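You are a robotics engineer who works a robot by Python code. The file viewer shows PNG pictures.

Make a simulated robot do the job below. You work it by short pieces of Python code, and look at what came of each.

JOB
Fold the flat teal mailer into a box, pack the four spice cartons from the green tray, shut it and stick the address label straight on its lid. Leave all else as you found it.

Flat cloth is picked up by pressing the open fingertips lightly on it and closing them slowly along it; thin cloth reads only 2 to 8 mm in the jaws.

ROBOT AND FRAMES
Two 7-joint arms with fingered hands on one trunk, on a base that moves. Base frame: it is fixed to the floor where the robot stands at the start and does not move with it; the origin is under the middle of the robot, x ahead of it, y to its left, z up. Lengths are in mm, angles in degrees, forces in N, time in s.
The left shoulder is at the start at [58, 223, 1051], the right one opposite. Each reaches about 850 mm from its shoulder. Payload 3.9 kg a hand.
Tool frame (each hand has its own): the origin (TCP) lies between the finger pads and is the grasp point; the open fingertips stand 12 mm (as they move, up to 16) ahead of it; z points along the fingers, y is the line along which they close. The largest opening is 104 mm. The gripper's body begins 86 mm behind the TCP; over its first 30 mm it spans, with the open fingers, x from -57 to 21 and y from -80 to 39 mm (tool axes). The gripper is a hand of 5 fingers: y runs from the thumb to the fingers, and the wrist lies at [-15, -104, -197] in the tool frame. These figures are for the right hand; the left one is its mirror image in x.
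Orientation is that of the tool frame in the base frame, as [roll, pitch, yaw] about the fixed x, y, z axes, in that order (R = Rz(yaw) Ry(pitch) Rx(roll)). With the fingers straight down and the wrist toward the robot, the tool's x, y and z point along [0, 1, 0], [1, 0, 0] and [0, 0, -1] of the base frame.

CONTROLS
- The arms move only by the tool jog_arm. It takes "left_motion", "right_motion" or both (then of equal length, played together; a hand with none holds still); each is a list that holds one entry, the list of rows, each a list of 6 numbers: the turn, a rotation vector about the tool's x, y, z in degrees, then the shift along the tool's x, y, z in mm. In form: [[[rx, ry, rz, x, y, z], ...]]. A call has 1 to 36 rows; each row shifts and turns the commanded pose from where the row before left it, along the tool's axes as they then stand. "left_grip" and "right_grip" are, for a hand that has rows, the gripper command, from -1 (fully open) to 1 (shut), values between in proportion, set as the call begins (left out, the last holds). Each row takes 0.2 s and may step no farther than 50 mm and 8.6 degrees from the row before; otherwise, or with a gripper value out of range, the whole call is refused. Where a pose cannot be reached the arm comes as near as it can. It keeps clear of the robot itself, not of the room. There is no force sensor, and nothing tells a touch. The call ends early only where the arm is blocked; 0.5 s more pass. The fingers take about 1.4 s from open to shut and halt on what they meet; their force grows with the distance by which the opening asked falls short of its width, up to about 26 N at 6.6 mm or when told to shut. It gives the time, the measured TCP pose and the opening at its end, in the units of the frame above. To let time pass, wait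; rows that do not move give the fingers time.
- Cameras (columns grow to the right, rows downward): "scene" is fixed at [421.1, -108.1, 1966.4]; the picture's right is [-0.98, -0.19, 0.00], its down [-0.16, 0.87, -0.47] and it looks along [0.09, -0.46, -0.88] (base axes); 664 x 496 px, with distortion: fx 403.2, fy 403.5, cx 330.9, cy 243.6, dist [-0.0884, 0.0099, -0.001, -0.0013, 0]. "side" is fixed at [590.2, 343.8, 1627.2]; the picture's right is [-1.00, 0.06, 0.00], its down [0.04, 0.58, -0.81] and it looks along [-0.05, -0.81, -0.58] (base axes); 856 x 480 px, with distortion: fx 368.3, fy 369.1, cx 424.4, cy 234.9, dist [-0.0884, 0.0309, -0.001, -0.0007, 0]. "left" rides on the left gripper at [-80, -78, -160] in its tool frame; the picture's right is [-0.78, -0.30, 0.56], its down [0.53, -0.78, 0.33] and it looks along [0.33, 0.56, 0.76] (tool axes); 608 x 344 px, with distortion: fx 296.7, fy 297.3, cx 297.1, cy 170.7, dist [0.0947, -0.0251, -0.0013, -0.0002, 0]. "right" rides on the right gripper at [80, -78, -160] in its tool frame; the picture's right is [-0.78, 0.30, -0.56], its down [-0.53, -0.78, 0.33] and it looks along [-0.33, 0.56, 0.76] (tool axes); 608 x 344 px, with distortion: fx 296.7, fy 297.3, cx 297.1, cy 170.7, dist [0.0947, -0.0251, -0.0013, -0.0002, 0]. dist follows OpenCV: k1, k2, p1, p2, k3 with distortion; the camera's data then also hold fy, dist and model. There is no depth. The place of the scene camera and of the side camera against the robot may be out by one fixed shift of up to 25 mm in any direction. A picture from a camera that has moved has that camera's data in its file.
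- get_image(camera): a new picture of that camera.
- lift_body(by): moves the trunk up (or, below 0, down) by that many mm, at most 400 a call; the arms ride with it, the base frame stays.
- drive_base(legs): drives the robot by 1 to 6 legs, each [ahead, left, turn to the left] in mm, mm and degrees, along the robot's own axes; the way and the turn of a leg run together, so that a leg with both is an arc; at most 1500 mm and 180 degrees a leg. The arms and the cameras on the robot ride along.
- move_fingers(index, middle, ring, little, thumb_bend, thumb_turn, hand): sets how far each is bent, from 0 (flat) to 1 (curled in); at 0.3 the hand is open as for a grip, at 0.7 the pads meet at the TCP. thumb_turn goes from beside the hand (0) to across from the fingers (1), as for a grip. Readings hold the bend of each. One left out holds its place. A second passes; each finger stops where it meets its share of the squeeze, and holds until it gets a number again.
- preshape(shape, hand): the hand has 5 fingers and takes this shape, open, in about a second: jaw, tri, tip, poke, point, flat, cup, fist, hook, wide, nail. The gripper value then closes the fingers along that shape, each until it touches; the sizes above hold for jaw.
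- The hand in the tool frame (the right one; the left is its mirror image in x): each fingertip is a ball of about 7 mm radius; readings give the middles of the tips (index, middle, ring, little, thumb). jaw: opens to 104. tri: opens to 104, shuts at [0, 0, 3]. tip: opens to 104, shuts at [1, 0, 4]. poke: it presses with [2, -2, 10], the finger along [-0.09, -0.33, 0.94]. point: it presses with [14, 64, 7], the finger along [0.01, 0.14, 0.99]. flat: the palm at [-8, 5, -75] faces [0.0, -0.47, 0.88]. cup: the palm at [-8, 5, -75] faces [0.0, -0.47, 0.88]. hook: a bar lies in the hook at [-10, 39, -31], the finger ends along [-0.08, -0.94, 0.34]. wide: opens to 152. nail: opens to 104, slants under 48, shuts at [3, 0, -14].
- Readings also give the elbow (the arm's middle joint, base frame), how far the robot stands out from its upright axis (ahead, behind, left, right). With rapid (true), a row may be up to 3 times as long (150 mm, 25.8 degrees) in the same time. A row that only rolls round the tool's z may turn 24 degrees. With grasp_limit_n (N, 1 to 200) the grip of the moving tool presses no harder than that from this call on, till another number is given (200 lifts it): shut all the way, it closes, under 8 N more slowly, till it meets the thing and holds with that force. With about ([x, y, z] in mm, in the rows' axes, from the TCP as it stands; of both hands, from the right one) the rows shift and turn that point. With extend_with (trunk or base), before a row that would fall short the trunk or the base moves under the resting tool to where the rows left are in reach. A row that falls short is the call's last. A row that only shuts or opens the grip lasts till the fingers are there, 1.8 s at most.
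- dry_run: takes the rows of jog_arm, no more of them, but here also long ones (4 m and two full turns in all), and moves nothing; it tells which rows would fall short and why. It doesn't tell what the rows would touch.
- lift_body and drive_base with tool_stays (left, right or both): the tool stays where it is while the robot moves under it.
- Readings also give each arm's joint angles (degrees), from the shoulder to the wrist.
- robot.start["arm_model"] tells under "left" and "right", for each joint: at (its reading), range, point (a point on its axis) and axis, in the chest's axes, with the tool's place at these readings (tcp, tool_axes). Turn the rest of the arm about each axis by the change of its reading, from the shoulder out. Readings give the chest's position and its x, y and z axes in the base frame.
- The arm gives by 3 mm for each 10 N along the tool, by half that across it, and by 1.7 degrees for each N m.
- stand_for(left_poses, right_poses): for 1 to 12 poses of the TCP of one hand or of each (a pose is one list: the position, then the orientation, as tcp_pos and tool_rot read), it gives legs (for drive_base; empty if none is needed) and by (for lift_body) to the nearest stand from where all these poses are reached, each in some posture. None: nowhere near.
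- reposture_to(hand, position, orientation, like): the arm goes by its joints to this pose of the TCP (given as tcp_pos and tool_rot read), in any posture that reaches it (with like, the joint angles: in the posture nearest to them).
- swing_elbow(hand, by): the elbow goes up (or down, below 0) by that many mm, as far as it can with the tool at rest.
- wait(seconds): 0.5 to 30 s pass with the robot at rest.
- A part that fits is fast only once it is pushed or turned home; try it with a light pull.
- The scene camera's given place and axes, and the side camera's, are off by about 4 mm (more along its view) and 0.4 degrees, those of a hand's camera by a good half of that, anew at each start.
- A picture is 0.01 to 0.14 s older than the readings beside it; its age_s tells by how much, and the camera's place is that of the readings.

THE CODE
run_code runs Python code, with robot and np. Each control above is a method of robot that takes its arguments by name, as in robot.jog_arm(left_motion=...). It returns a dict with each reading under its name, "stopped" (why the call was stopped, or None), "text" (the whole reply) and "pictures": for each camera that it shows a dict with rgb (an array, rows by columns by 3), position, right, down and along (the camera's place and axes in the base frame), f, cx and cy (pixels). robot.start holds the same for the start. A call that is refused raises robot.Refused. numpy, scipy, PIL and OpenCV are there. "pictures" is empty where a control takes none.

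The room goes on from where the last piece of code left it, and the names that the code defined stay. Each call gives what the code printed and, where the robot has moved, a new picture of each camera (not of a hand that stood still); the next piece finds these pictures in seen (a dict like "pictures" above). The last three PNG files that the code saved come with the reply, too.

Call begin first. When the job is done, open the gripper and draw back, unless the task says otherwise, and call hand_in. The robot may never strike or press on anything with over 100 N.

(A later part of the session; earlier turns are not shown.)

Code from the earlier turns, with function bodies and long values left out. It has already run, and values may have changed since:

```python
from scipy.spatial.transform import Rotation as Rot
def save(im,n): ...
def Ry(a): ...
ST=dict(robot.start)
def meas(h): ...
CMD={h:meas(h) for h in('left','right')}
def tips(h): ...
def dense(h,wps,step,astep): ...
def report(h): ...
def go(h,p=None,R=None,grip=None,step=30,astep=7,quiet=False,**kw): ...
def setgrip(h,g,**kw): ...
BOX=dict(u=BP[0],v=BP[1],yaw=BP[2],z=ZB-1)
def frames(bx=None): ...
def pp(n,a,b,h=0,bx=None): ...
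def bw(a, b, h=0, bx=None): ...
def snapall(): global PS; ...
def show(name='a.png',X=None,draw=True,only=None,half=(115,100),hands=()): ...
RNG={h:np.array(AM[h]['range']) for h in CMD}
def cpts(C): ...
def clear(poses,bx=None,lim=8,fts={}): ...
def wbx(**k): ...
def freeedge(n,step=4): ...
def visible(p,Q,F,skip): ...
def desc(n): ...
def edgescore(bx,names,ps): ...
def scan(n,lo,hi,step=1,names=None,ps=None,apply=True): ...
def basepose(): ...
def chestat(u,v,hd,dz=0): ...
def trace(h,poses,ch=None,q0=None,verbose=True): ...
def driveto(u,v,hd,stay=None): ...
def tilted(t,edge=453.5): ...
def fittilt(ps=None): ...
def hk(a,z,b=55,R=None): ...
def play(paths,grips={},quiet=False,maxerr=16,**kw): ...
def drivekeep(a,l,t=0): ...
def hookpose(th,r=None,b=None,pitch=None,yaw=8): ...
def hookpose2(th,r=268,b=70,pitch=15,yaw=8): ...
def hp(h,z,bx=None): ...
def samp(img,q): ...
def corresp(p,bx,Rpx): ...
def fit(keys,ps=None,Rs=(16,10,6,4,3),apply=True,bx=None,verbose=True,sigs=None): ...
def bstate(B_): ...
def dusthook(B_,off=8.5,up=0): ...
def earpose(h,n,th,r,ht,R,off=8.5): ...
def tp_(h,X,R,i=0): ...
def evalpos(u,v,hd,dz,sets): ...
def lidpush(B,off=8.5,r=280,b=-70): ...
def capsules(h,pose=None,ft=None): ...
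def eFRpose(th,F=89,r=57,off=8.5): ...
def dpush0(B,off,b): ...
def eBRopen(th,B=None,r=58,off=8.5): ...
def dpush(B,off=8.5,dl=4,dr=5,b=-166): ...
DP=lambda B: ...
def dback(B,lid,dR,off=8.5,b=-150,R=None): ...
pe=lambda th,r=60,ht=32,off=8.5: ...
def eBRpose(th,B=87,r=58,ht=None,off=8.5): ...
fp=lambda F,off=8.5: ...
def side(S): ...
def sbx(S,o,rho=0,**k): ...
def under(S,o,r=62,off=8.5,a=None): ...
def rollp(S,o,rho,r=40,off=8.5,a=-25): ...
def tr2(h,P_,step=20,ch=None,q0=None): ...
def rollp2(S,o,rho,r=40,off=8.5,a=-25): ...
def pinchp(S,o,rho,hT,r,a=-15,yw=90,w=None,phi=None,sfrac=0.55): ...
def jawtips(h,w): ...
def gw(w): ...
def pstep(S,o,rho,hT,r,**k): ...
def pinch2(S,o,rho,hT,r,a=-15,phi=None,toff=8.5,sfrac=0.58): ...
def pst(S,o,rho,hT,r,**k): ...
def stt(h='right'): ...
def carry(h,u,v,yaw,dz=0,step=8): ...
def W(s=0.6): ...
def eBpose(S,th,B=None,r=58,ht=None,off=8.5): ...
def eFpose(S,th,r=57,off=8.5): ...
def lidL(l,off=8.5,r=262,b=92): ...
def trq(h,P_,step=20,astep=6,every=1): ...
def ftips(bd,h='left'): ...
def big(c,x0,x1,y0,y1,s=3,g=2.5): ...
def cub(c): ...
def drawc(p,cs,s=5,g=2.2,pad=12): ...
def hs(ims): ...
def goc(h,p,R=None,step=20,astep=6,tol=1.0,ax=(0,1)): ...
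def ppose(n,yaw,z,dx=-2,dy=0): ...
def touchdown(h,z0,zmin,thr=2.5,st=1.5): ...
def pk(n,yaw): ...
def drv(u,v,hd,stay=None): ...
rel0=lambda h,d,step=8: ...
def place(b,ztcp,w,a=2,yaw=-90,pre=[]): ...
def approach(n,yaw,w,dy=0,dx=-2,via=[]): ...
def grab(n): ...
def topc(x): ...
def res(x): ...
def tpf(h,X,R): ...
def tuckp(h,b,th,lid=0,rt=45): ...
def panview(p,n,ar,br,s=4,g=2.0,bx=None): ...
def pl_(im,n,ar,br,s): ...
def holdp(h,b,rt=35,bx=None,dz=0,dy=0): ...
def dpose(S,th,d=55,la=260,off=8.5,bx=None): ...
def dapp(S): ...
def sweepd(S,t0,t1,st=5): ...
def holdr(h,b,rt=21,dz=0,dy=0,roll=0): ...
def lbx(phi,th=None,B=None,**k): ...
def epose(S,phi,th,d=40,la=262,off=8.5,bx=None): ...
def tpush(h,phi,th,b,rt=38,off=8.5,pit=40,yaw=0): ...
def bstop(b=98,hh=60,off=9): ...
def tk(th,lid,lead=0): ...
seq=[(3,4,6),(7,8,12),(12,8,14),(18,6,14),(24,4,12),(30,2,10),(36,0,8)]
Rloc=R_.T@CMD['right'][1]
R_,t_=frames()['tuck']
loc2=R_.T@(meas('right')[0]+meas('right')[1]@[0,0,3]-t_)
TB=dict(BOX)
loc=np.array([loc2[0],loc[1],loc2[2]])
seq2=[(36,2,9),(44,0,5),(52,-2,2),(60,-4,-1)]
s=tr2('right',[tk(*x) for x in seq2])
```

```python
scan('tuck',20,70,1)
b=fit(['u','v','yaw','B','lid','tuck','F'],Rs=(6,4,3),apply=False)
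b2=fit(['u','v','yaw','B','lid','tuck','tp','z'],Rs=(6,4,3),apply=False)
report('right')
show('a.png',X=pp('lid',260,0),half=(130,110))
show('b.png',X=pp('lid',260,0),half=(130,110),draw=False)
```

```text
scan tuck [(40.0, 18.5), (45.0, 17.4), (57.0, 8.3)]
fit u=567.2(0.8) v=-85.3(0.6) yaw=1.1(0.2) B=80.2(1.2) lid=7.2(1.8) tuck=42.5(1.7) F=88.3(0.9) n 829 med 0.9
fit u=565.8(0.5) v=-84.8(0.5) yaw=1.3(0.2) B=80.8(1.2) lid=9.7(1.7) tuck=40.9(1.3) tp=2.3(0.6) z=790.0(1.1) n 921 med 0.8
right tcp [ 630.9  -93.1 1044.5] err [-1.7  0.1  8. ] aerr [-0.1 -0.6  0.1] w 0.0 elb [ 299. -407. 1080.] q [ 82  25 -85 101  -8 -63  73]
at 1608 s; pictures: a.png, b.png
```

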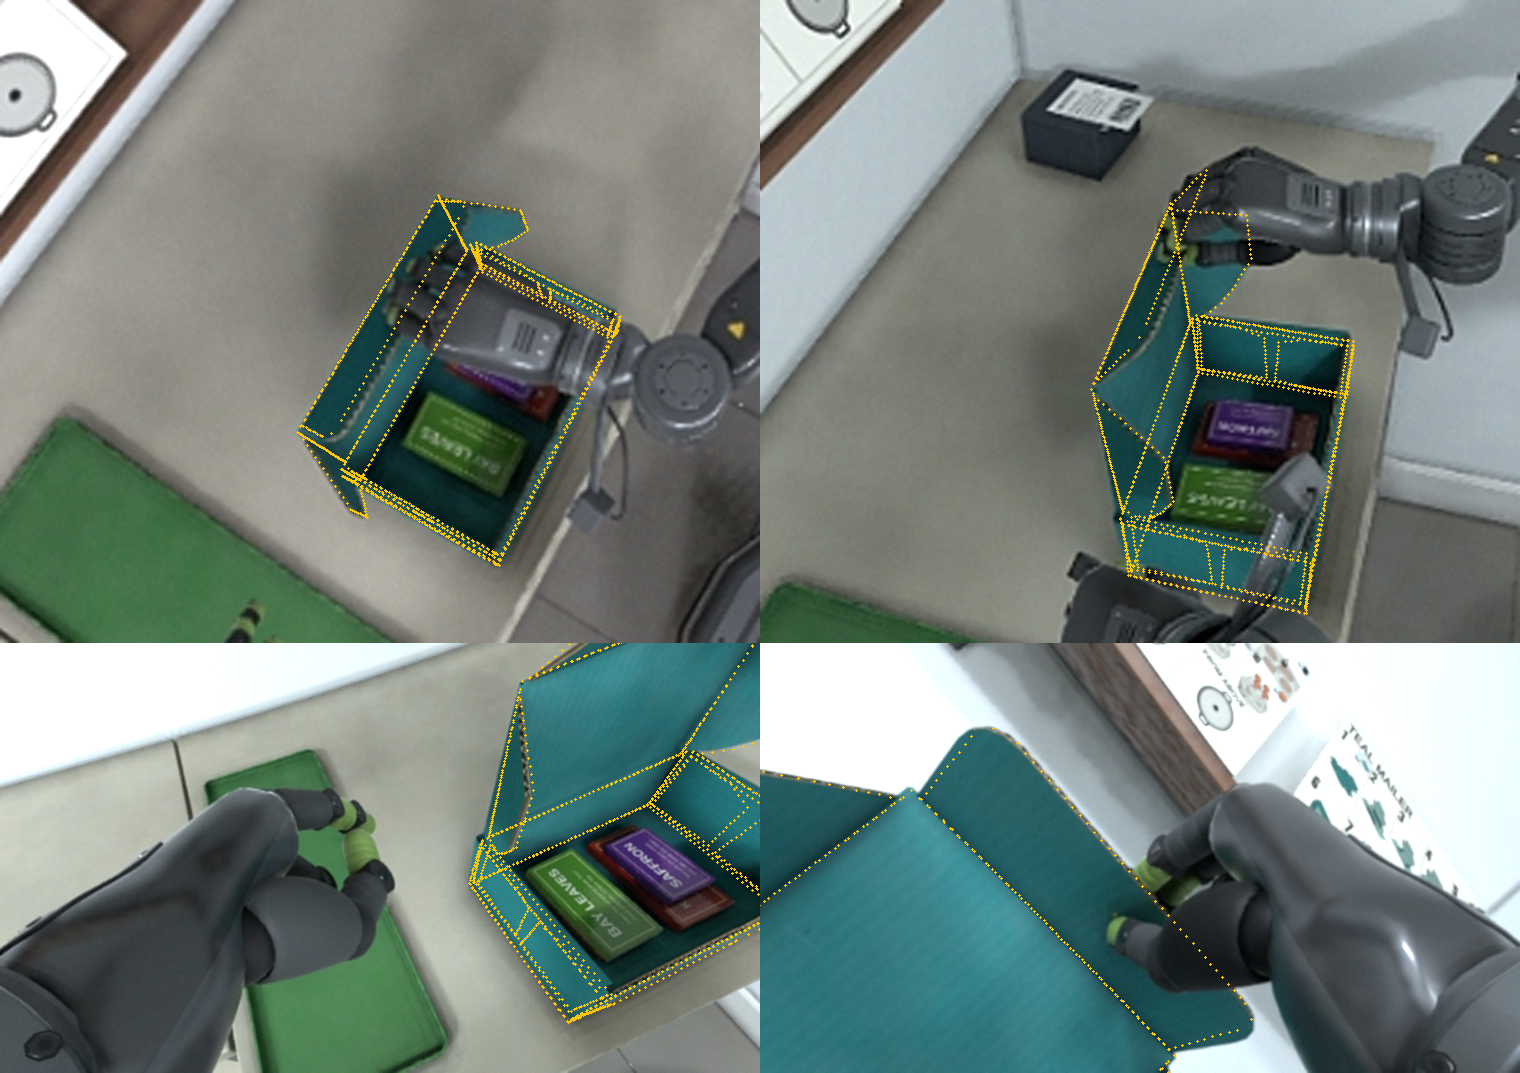

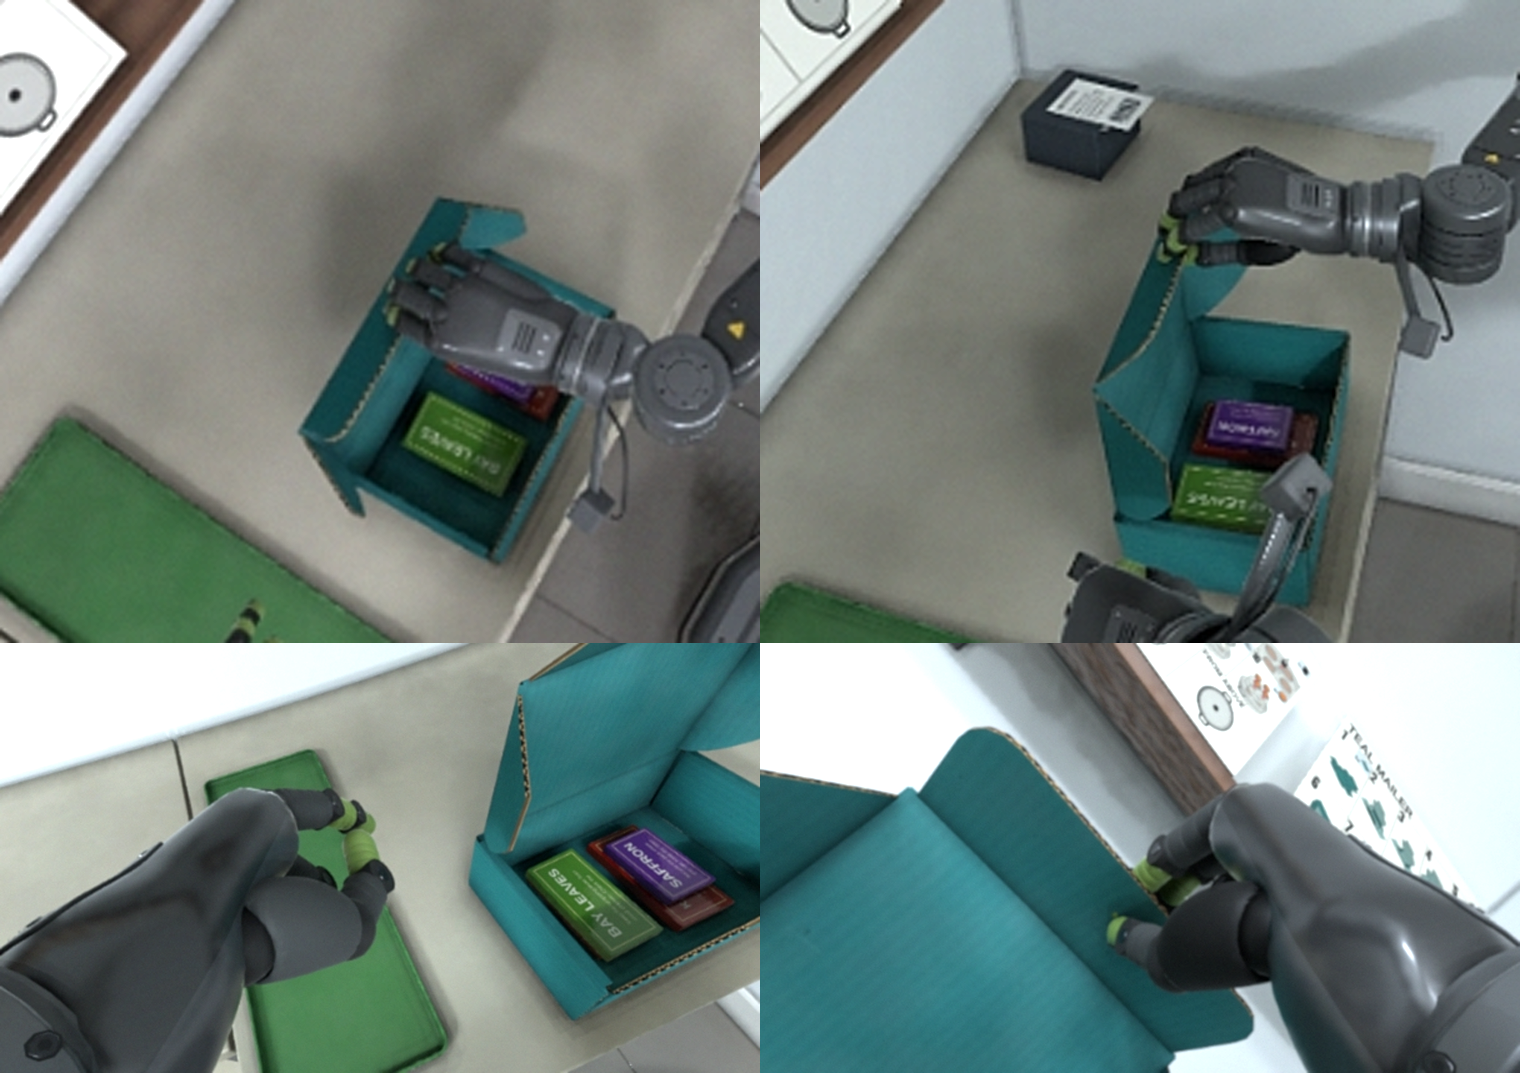

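```python
print(RNG['right'])
print(ST['right_joint angles'])
print(CMD['right'][0],CMD['right'][1].round(2))
print(meas('right')[0])
print(loc,Rloc.round(2),{k:round(float(v),1) for k,v in TB.items()})
print(tips('right'))
print(ST['text'] if 'text' in ST else ST.keys())
for a in [(60,-4,-1),(65,-7,-4),(75,-9,-8),(85,-11,-11),(95,-13,-14)]:
    print(a,tk(*a)[0].round(1),tr2('right',[tk(*a)]))
```

```text
[[ -66.  170.]
 [ -23.  147.]
 [-147.  147.]
 [   2.  144.]
 [-164.  164.]
 [-115.  115.]
 [-172.  172.]]
[81.9, 24.6, -84.8, 100.9, -7.6, -63.2, 72.7]
[ 632.7  -93.2 1036.5] [[-0.1  0.6  0.8]
 [ 1.   0.3 -0. ]
 [-0.2  0.8 -0.6]]
[ 630.9  -93.1 1044.5]
[345.4  -9.2   0.3] [[-0.   0.  -1. ]
 [ 1.   0.3 -0. ]
 [ 0.3 -1.  -0. ]] {'u': 567.8, 'v': -83.9, 'yaw': -0.2, 'z': 783.9, 'F': 87.9, 'eFL': 90.0, 'eFR': 90.0, 'tp': 0.0, 'B': 86.1, 'lid': 6.8, 'tuck': 17.0, 'dR': 66.0, 'dL': 64.0, 'eBR': 90.0, 'oR': 89.5, 'sR': 90.0, 'iR': 90.0, 'eBL': 90.0, 'oL': 89.5, 'sL': 90.0, 'iL': 90.0}
[[ 638.6  -85.1 1047. ]
 [ 638.9 -103.1 1048.5]
 [ 636.6 -119.2 1052.7]
 [ 628.8 -132.8 1062.8]
 [ 630.1  -92.9 1040.4]]
clock: 1608.3
left_tcp_pos: [585.3, -12.3, 978.5]
left_tool_rot: [-177.9, 30.4, 66.9]
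left_grip_width: 0.0
left_shape: point
left_bend: [0.28, 1.0, 1.0, 1.0, 0.98, 0.87]
left_fingertips: [[-13.5, 62.9, -0.6], [10.3, -7.2, -58.2], [25.5, -9.9, -62.6], [36.8, -9.4, -66.8], [-17.6, 30.1, -27.7]]
left_joint angles: [69.7, 63.2, -57.3, 97.9, 85.2, -57.4, 39.4]
left_elbow: [349.6, 357.5, 1083.1]
right_tcp_pos: [569.3, -287.5, 1044.5]
right_tool_rot: [128.7, 14.0, 80.1]
right_grip_width: 0.0
right_shape: jaw
right_bend: [0.68, 0.7, 0.71, 0.72, 0.72, 1.0]
right_fingertips: [[6.0, 8.7, 4.3], [-11.7, 4.9, 4.2], [-27.9, 2.3, 0.4], [-42.2, 1.5, -11.4], [1.3, -3.6, 1.8]]
right_joint angles: [81.9, 24.6, -84.8, 100.9, -7.6, -63.2, 72.7]
right_elbow: [155.3, -480.4, 1079.6]
right joints allow a turn about the tool's z of: [130.0, -80.0]
trunk travel left (down, up): [-257.0, 134.0]
robot x, y, heading: [-13.7, -38.4, -23.0]
stands out: [657.0, 390.0, 583.0, 401.0]
chest position: [-25.1, -35.7, 1143.8]
chest axes: [[0.9184, -0.3902, -0.0652], [0.391, 0.9204, -0.0011], [0.0605, -0.0245, 0.9979]]
(60, -4, -1) [ 632.7  -93.2 1036.5] end [ 71.  23. -72. 101. -10. -61.  61.] minm 43 maxdq 13 err 0 elbv -397..-397
(65, -7, -4) [ 639.5  -93.2 1034.1] end [ 71.  22. -72.  99.  -9. -60.  61.] minm 45 maxdq 12 err 0 elbv -395..-395
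(75, -9, -8) [ 641.4  -93.2 1027.7] end [ 68.  22. -71.  98. -17. -58.  63.] minm 45 maxdq 13 err 0 elbv -393..-393
(85, -11, -11) [ 643.9  -93.2 1020.6] end [ 60.  20. -65.  97. -28. -53.  62.] minm 42 maxdq 14 err 0 elbv -394..-380
(95, -13, -14) [ 647.2  -93.3 1013.1] end [ 54.  18. -61.  94. -39. -48.  65.] minm 40 maxdq 14 err 0 elbv -394..-368
at 1608 s; pictures: none, as the robot has not moved
```

```python
for i in range(3):
    rel0('right',[0,0,2.5],step=3)
snapall()
scan('tuck',20,70,1)
b=fit(['u','v','yaw','B','lid','tuck','F'],Rs=(6,4,3),apply=True)
print(ST['right_fingertips'])
show('a.png',X=pp('lid',260,0),half=(130,110))
```

```text
right tcp [ 631.5  -93.  1044.5] err [-1.2  0.2  5.5] aerr [-0.1 -0.5  0.1] w 0.0 elb [ 299. -407. 1080.] q [ 82  25 -85 101  -8 -63  73]
right tcp [ 631.8  -93.4 1045.2] err [-0.9 -0.2  3.7] aerr [-0.1 -0.4 -0. ] w 0.0 elb [ 297. -409. 1081.] q [ 82  25 -85 101  -7 -63  72]
right tcp [ 632.3  -93.8 1045.7] err [-0.3 -0.6  1.7] aerr [-0.2  0.   0. ] w 0.0 elb [ 297. -409. 1081.] q [ 82  25 -84 101  -6 -63  72]
scan tuck [(38.0, 20.6), (43.0, 17.8), (29.0, 9.1)]
fit u=572.0(1.0) v=-85.6(0.4) yaw=1.1(0.2) B=86.9(1.3) lid=-0.8(1.9) tuck=41.2(1.6) F=86.2(0.8) n 796 med 0.73
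[[6.2, 8.6, 3.2], [-11.7, 4.9, 4.2], [-27.9, 2.3, 0.4], [-43.3, 1.8, -13.5], [0.8, -4.5, 1.7]]
at 1610 s; pictures: scene, side, a.png
```

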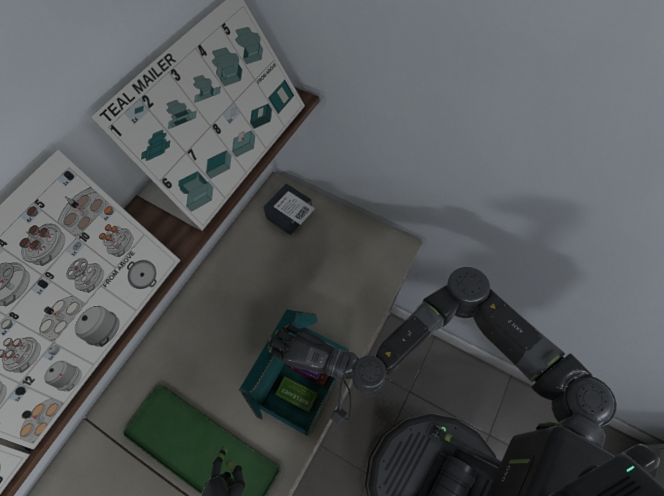

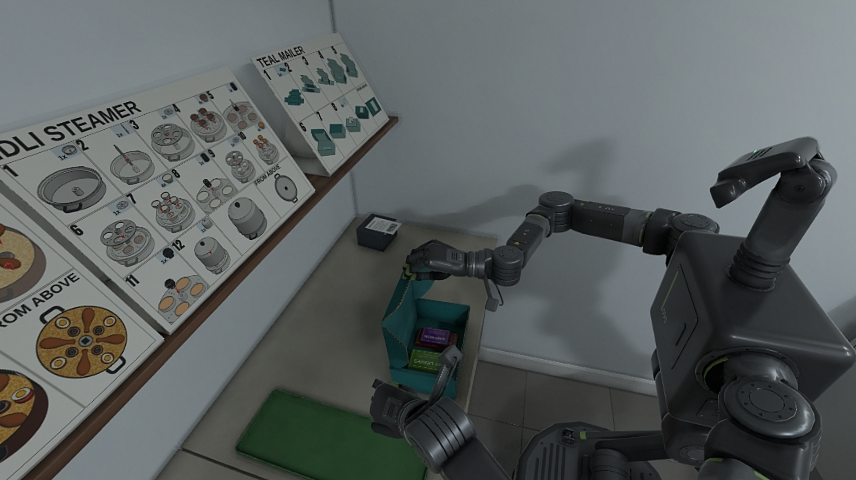

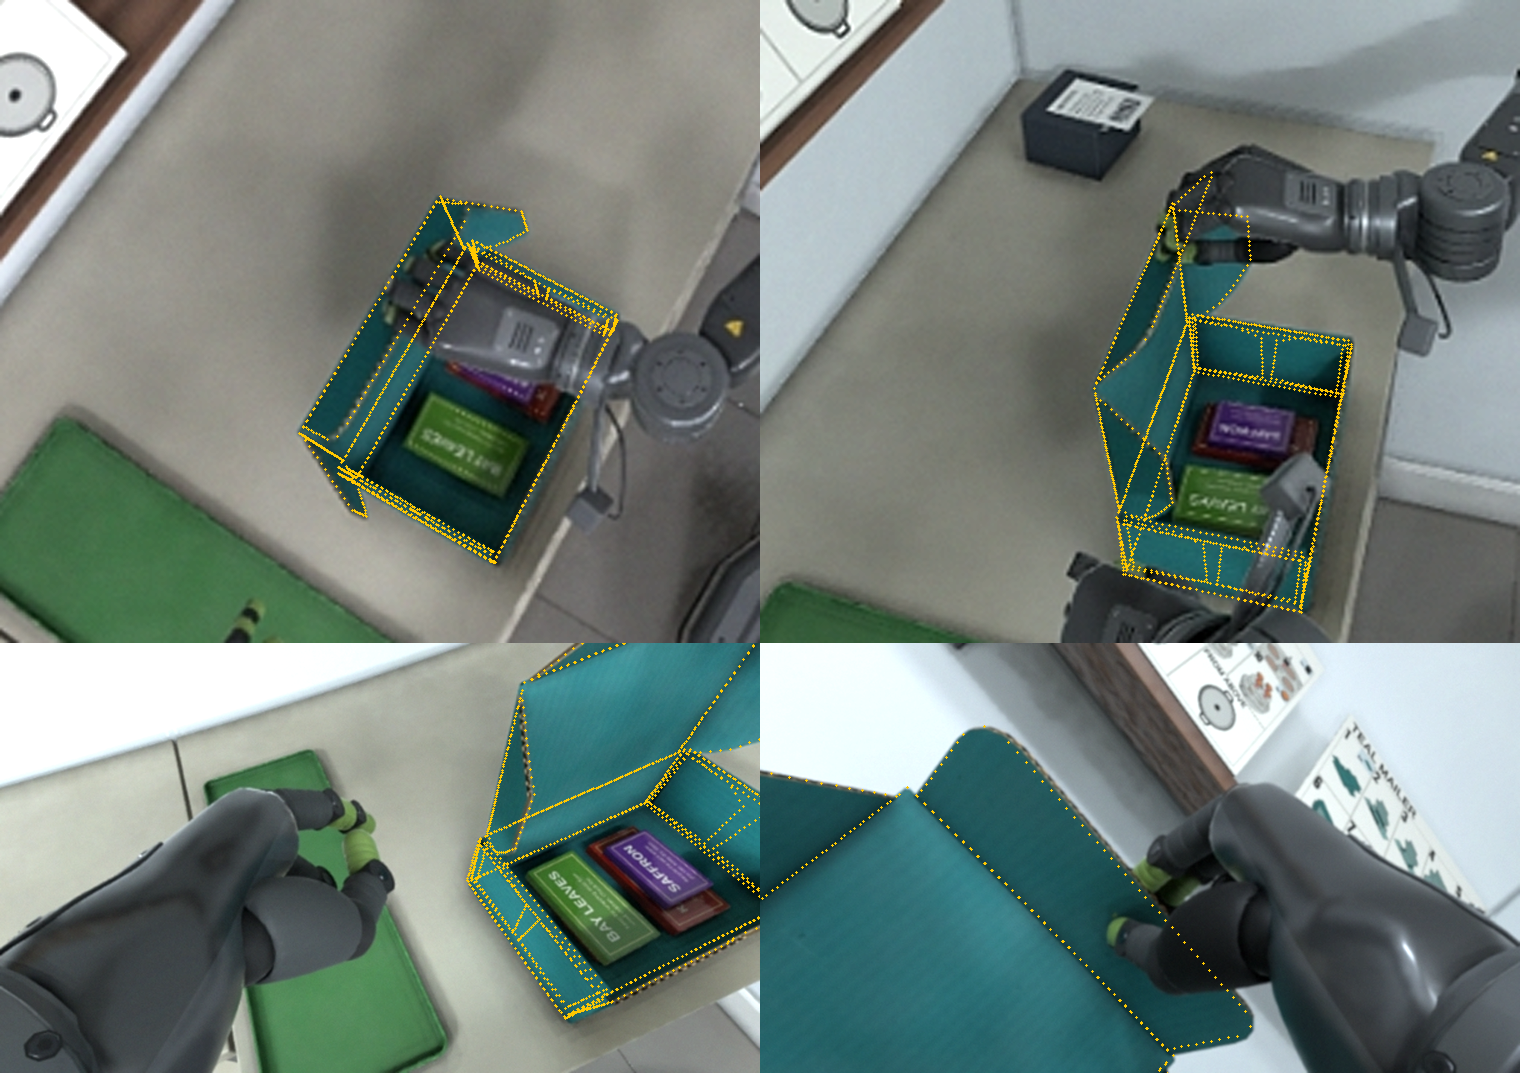

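```python
def pivot(h,ang,d=(0,0,0)):
    p,R=CMD[h];c=p+R@[0,0,3];R2=Ry(-ang)@R
    return c+np.array(d,float)-R2@[0,0,3],R2
p,R=pivot('right',12,(0,0,-2));print(R[:,2],tr2('right',[(p,R)]))
go('right',p,R,step=4,astep=3)
snapall()
scan('tuck',20,80,1)
b=fit(['u','v','yaw','B','lid','tuck'],Rs=(8,6,4,3),apply=True)
b2=fit(['u','v','yaw','B','lid','tuck','tp','z'],Rs=(8,6,4,3),apply=False)
print(ST['right_fingertips']);print(tips('right'))
show('a.png',X=pp('lid',260,0),half=(130,110))
```

```text
[ 0.9 -0.  -0.4] end [ 59.  20. -64. 100. -32. -54.  62.] minm 42 maxdq 14 err 0 elbv -396..-383
right tcp [ 632.3  -94.7 1042.4] err [-0.  -1.5  0.9] aerr [0.1 0.4 0.1] w 0.0 elb [ 289. -406. 1054.] q [ 77  25 -86 100 -26 -63  80]
scan tuck [(45.0, 25.0), (51.0, 15.4), (20.0, 5.4)]
fit u=586.9(0.6) v=-85.4(0.4) yaw=2.3(0.2) B=87.8(1.2) lid=1.6(1.8) tuck=46.7(1.5) n 862 med 0.81
fit u=586.6(0.8) v=-85.1(0.6) yaw=2.4(0.2) B=87.3(1.3) lid=2.3(2.0) tuck=46.0(1.5) tp=-0.2(0.6) z=784.8(1.0) n 855 med 0.74
[[7.1, 7.2, 3.3], [-11.2, 3.7, 4.0], [-27.3, 2.1, 0.8], [-43.0, 2.1, -11.2], [0.6, -5.8, 1.6]]
[[ 637.8  -86.  1045.2]
 [ 638.6 -104.6 1046.7]
 [ 636.5 -120.4 1051. ]
 [ 627.3 -135.1 1060.4]
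 [ 631.2  -95.8 1036.6]]
at 1611 s; pictures: scene, right, side, a.png
```

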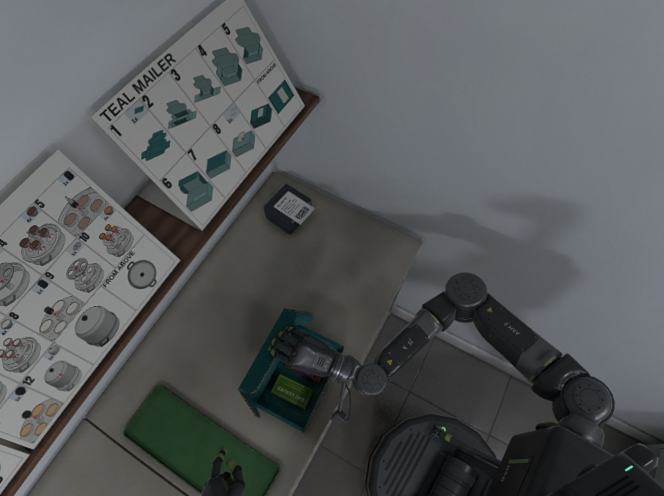

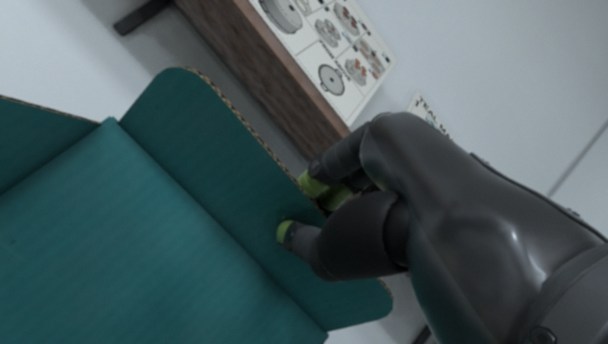

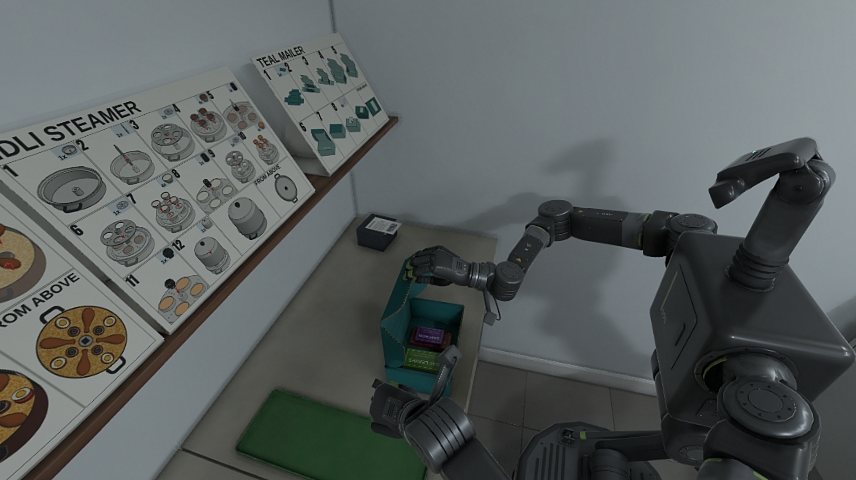

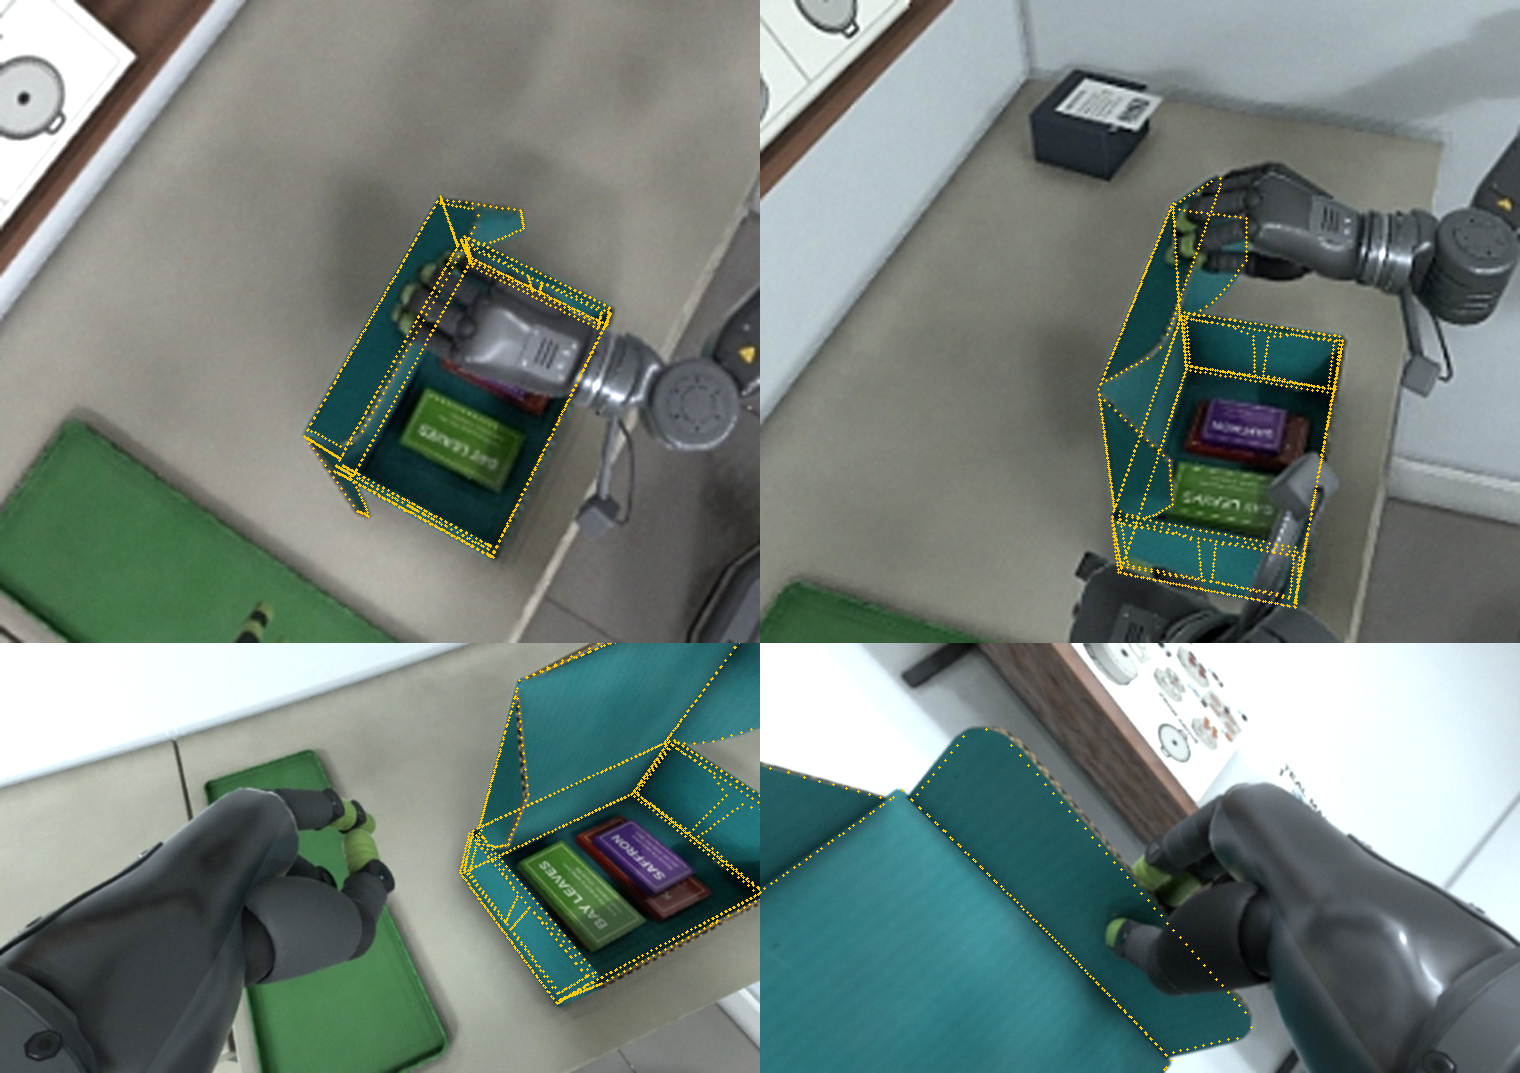

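```python
setgrip('right',1,grasp_limit_n=5)
report('right');print(ST['right_fingertips'])
R0=CMD['right'][1].copy();c0=CMD['right'][0]+R0@[0,0,3]
cr=pp('lid',302,-9,0);print(cr,c0,np.linalg.norm((c0-cr)[[0,2]]))
rr=np.linalg.norm((c0-cr)[[0,2]]);a0=np.degrees(np.arctan2(cr[0]-c0[0],c0[2]-cr[2]));print(a0)
def arcp(a,rot,du=0,dz=0):
    c=np.array([cr[0]+du-rr*np.sin(np.radians(a)),c0[1],cr[2]+dz+rr*np.cos(np.radians(a))]);R=Ry(-rot)@R0
    return c-R@[0,0,3],R
for a,rot,du in[(60,5,5),(80,12,10),(97,18,14)]:
    P=arcp(a,rot,du);print(a,P[0],tr2('right',[P]),clear({'right':P},wbx(tuck=a+du/2.6,lid=1.6-du/2.6)))
for a in(a0+3,a0+6,a0+9,a0+12):
    P=arcp(a,(a-a0)*0.35,(a-a0)*0.3);go('right',*P,step=3,astep=2)
    if (meas('right')[0]-P[0])[2]>3.5: break
snapall()
scan('tuck',30,80,1)
b=fit(['u','v','yaw','B','lid','tuck'],Rs=(8,6,4,3),apply=True)
show('a.png',X=pp('lid',260,0),half=(130,110))
```

```text
right tcp [ 632.1  -94.4 1042.2] err [-0.2 -1.2  0.7] aerr [-0.1  0.3  0. ] w 0.0 elb [ 289. -406. 1054.] q [ 77  25 -87 100 -26 -63  80]
[[5.5, 8.4, 3.8], [-11.0, 5.2, 3.1], [-27.1, 2.6, 0.5], [-42.2, 2.7, -11.8], [0.4, -5.7, 2.6]]
[ 667.7  -91.2 1009.8] [ 635.   -93.3 1040.2] 44.591541624017765
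47.07363772273295
60 [ 631.3  -93.2 1033.2] end [ 60.  22. -70.  98. -42. -54.  73.] minm 44 maxdq 17 err 0 elbv -390..-390 r.f3-tuck:0 r.f2-tuck:-1 r.f0-tuck:-3 r.f1-tuck:-2 r.th-tuck:-6
80 [ 630.9  -93.2 1018.3] end [ 50.  19. -63.  94. -60. -47.  78.] minm 41 maxdq 18 err 0 elbv -389..-371 r.f3-tuck:5 r.f2-tuck:0 r.f0-tuck:-3 r.f1-tuck:-1 r.th-tuck:-6
97 [ 634.5  -93.2 1004.8] end [ 47.  17. -62.  88. -77. -46.  91.] minm 39 maxdq 17 err 0 elbv -388..-360 r.f0-tuck:-3 r.f2-tuck:1 r.f1-tuck:-1 r.th-tuck:-7
right tcp [ 631.2  -93.5 1042.1] err [-0.5 -0.2  2.4] aerr [-0.   0.3  0. ] w 0.0 elb [ 291. -409. 1049.] q [ 77  25 -87 100 -28 -63  81]
right tcp [ 630.6  -94.9 1039.4] err [-0.5 -1.7  1.6] aerr [-0.1  0.  -0.2] w 0.0 elb [ 289. -406. 1049.] q [ 76  25 -87 100 -31 -63  82]
right tcp [ 630.2  -94.5 1039.1] err [-0.5 -1.3  3.2] aerr [-0.  -0.2 -0.3] w 0.0 elb [ 285. -410. 1042.] q [ 75  24 -87  99 -33 -64  83]
right tcp [ 629.8  -94.2 1037.5] err [-0.4 -1.   3.6] aerr [-0.1 -0.1 -0.3] w 0.0 elb [ 288. -408. 1041.] q [ 75  24 -87  99 -35 -64  83]
scan tuck [(51.0, 30.3), (75.0, 5.4)]
fit u=590.3(0.6) v=-85.4(0.4) yaw=1.5(0.3) B=87.5(1.4) lid=3.3(2.0) tuck=51.5(1.9) n 875 med 0.93
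at 1614 s; pictures: scene, right, side, a.png
```

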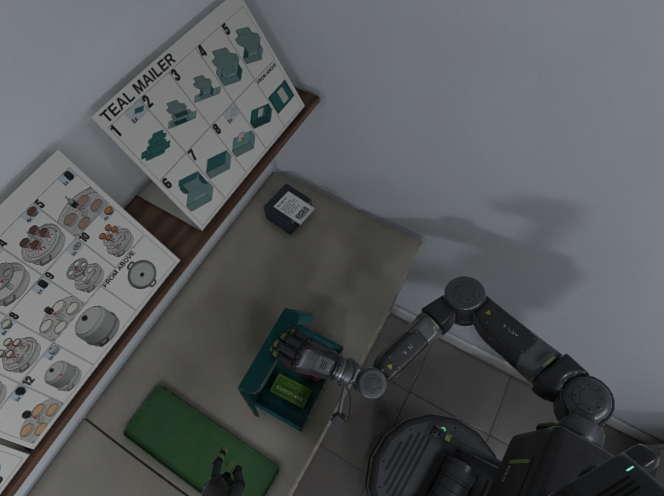

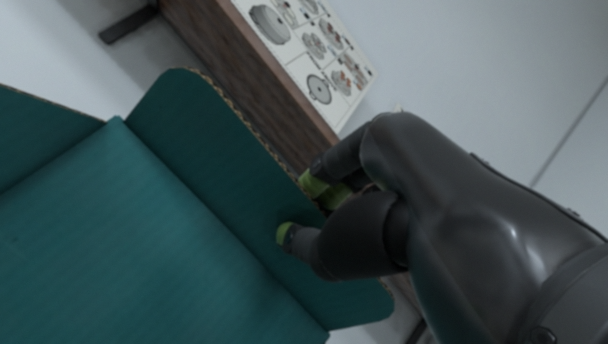

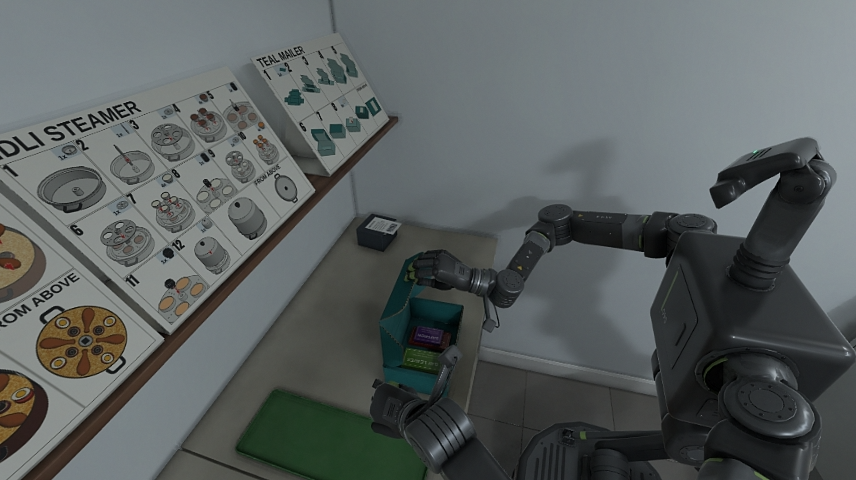

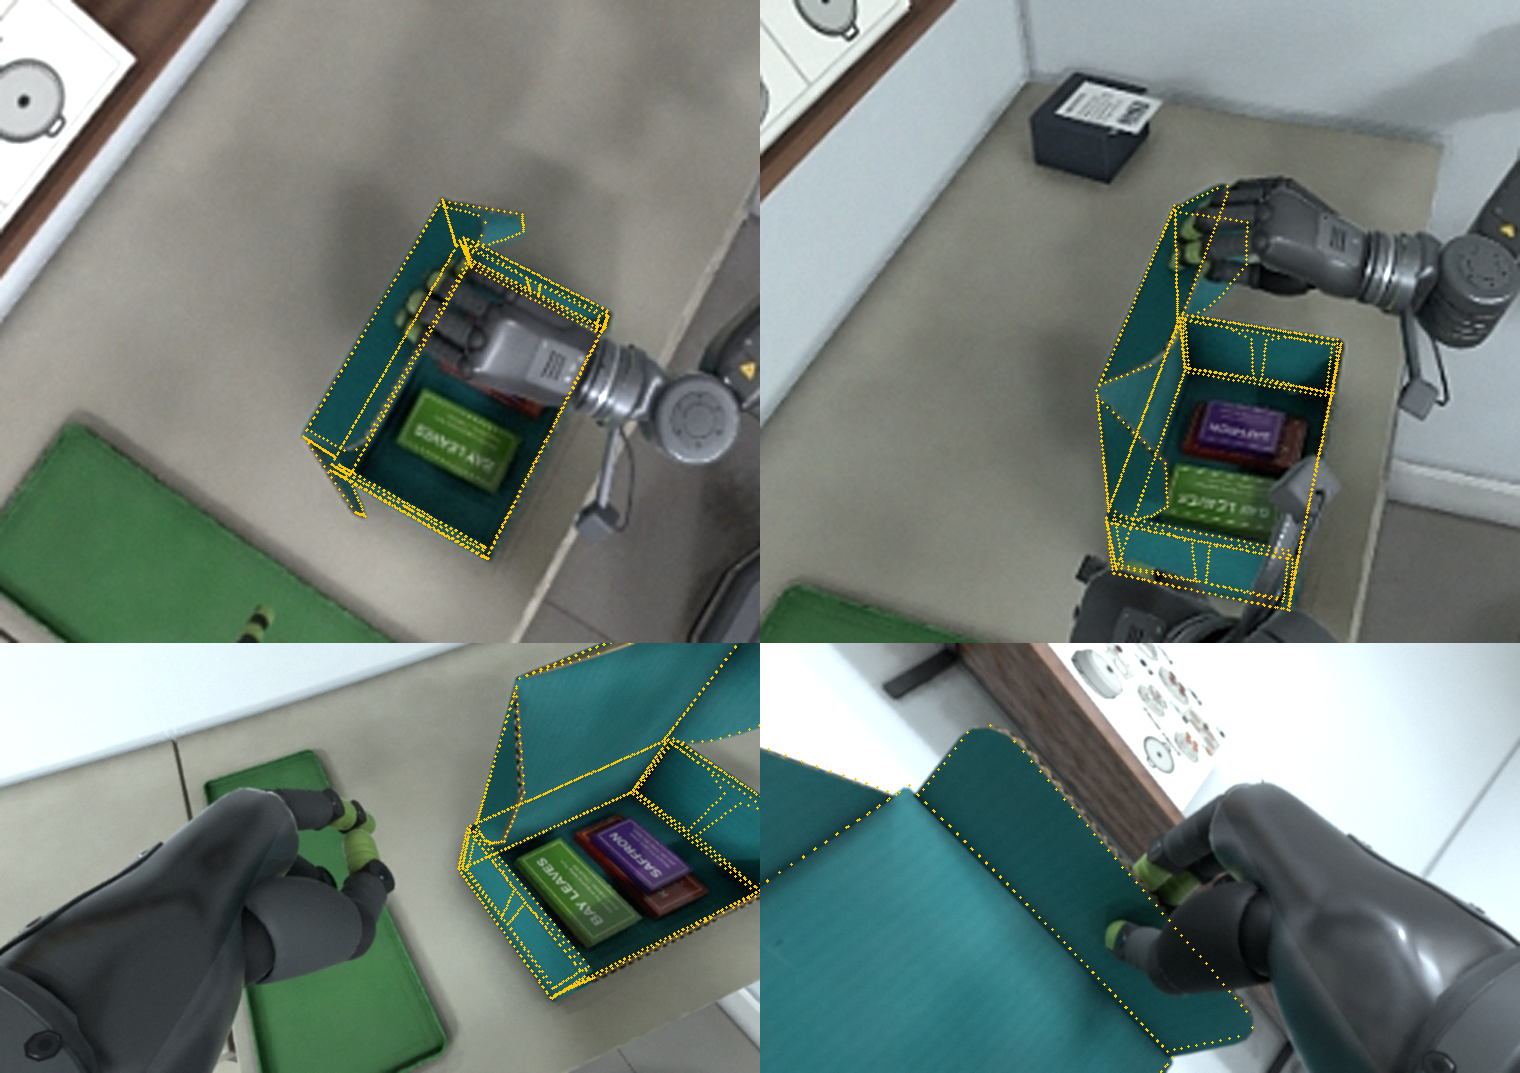

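```python
R0=CMD['right'][1].copy();pm,Rm=meas('right');c0=pm+Rm@[0,0,3];c0[1]=-93.3
cr=pp('lid',302,-9,0);rr=np.linalg.norm((c0-cr)[[0,2]]);a0=np.degrees(np.arctan2(cr[0]-c0[0],c0[2]-cr[2]));print(cr,c0,rr,a0,np.degrees(np.arccos(-R0[2,2])))
for rot,du in[(10,8),(20,16),(30,24),(35,28),(40,30)]:
    P=arcp(a0+rot,rot,du);print(rot,P[0],'tuck',round(51.5+rot+du/2.6),tr2('right',[P]),clear({'right':P},wbx(tuck=51.5+rot+du/2.6,lid=3.3-du/2.6),lim=40).replace('-tuck','-t'))
```

```text
[ 667.8  -92.4 1009.8] [ 632.6  -93.3 1036.4] 44.05836344710953 52.88964193978665 68.27719852337148
10 [ 633.6  -93.2 1030.5] tuck 65 end [ 51.  18. -63.  93. -63. -47.  80.] minm 41 maxdq 17 err 0 elbv -386..-370 r.f0-lid:35 r.f1-lid:37 r.th-lid:30 r.f3-t:0 r.f2-t:-1 r.f0-t:-2 r.f1-t:-2 r.th-t:-5
20 [ 638.7  -93.2 1022.9] tuck 78 end [ 51.  16. -65.  84. -84. -50.  98.] minm 39 maxdq 17 err 0 elbv -386..-359 r.f0-lid:35 r.f1-lid:38 r.th-lid:30 r.f3-t:0 r.f2-t:-1 r.f0-t:-2 r.f1-t:-1 r.th-t:-5
30 [ 645.1  -93.2 1014.8] tuck 91 end [ 56.  14. -76.  71. -95. -63. 114.] minm 37 maxdq 17 err 0 elbv -384..-347 r.wrist-F:3 r.cam-F:7 r.f0-lid:35 r.f1-lid:38 r.th-lid:29 r.f3-t:1 r.f2-t:0 r.f0-t:-1 r.f1-t:0 r.th-t:-6
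35 [ 648.8  -93.2 1010.7] tuck 97 end [ 58.  12. -79.  63. -99. -69. 120.] minm 34 maxdq 17 err 0 elbv -385..-333 r.wrist-F:-18 r.cam-F:-11 r.f0-lid:35 r.f1-lid:38 r.th-lid:28 r.f3-t:2 r.f2-t:0 r.f0-t:0 r.f1-t:0 r.th-t:-7 r.cam-eFL:39 r.cam-sL:36 r.cam-iL:36 r.wrist-eFR:30 r.wrist-oR:35 r.wrist-sR:31 r.wrist-iR:31
40 [ 650.9  -93.2 1006.7] tuck 103 end [  59.    8.  -82.   54. -102.  -76.  125.] minm 31 maxdq 17 err 0 elbv -385..-313 r.wrist-base:19 r.wrist-F:-35 r.cam-F:-8 r.f0-lid:35 r.f1-lid:38 r.th-lid:27 r.f3-t:3 r.f2-t:1 r.f0-t:0 r.f1-t:0 r.th-t:-7 r.cam-eFL:37 r.cam-sL:34 r.cam-iL:34 r.wrist-eFR:24 r.wrist-oR:29 r.wrist-sR:24 r.wrist-iR:23 r.wrist-table:21
at 1614 s; pictures: none, as the robot has not moved
```

```python
dz=-1.5
for rot in (3,6,9,12,15,18,21):
    P=arcp(a0+rot,rot,rot*0.75,dz);go('right',*P,step=4,astep=3.5,quiet=True)
    e=(meas('right')[0]-P[0]);print(rot,e.round(1),round(dz,1))
    dz+=0.5*(e[2]-2.2) if abs(e[2]-2.2)>0.8 else 0
    dz=max(dz,-4)
snapall()
BOX['tuck']=75;BOX['lid']=0
b=fit(['u','v','yaw','B','lid','tuck'],Rs=(12,8,6,4,3),apply=True)
scan('tuck',40,100,1,apply=False)
show('a.png',X=pp('lid',260,0),half=(130,110))
```

```text
3 [-0.5  1.   2.6] -1.5
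6 [-0.1 -0.   2.6] -1.5
9 [-0.1  0.7  1.5] -1.5
12 [-1.2  0.5  1.3] -1.5
15 [ 0.9 -0.1  2.8] -2.0
18 [0.2 0.2 1.3] -2.0
21 [0.4 0.3 1.9] -2.4
fit u=588.8(0.5) v=-85.3(0.5) yaw=1.9(0.3) B=82.5(1.1) lid=3.6(1.7) tuck=76.0(1.3) n 751 med 0.86
scan tuck [(76.0, 32.9), (96.0, 7.8), (57.0, 6.7)]
at 1618 s; pictures: scene, right, side, a.png
```

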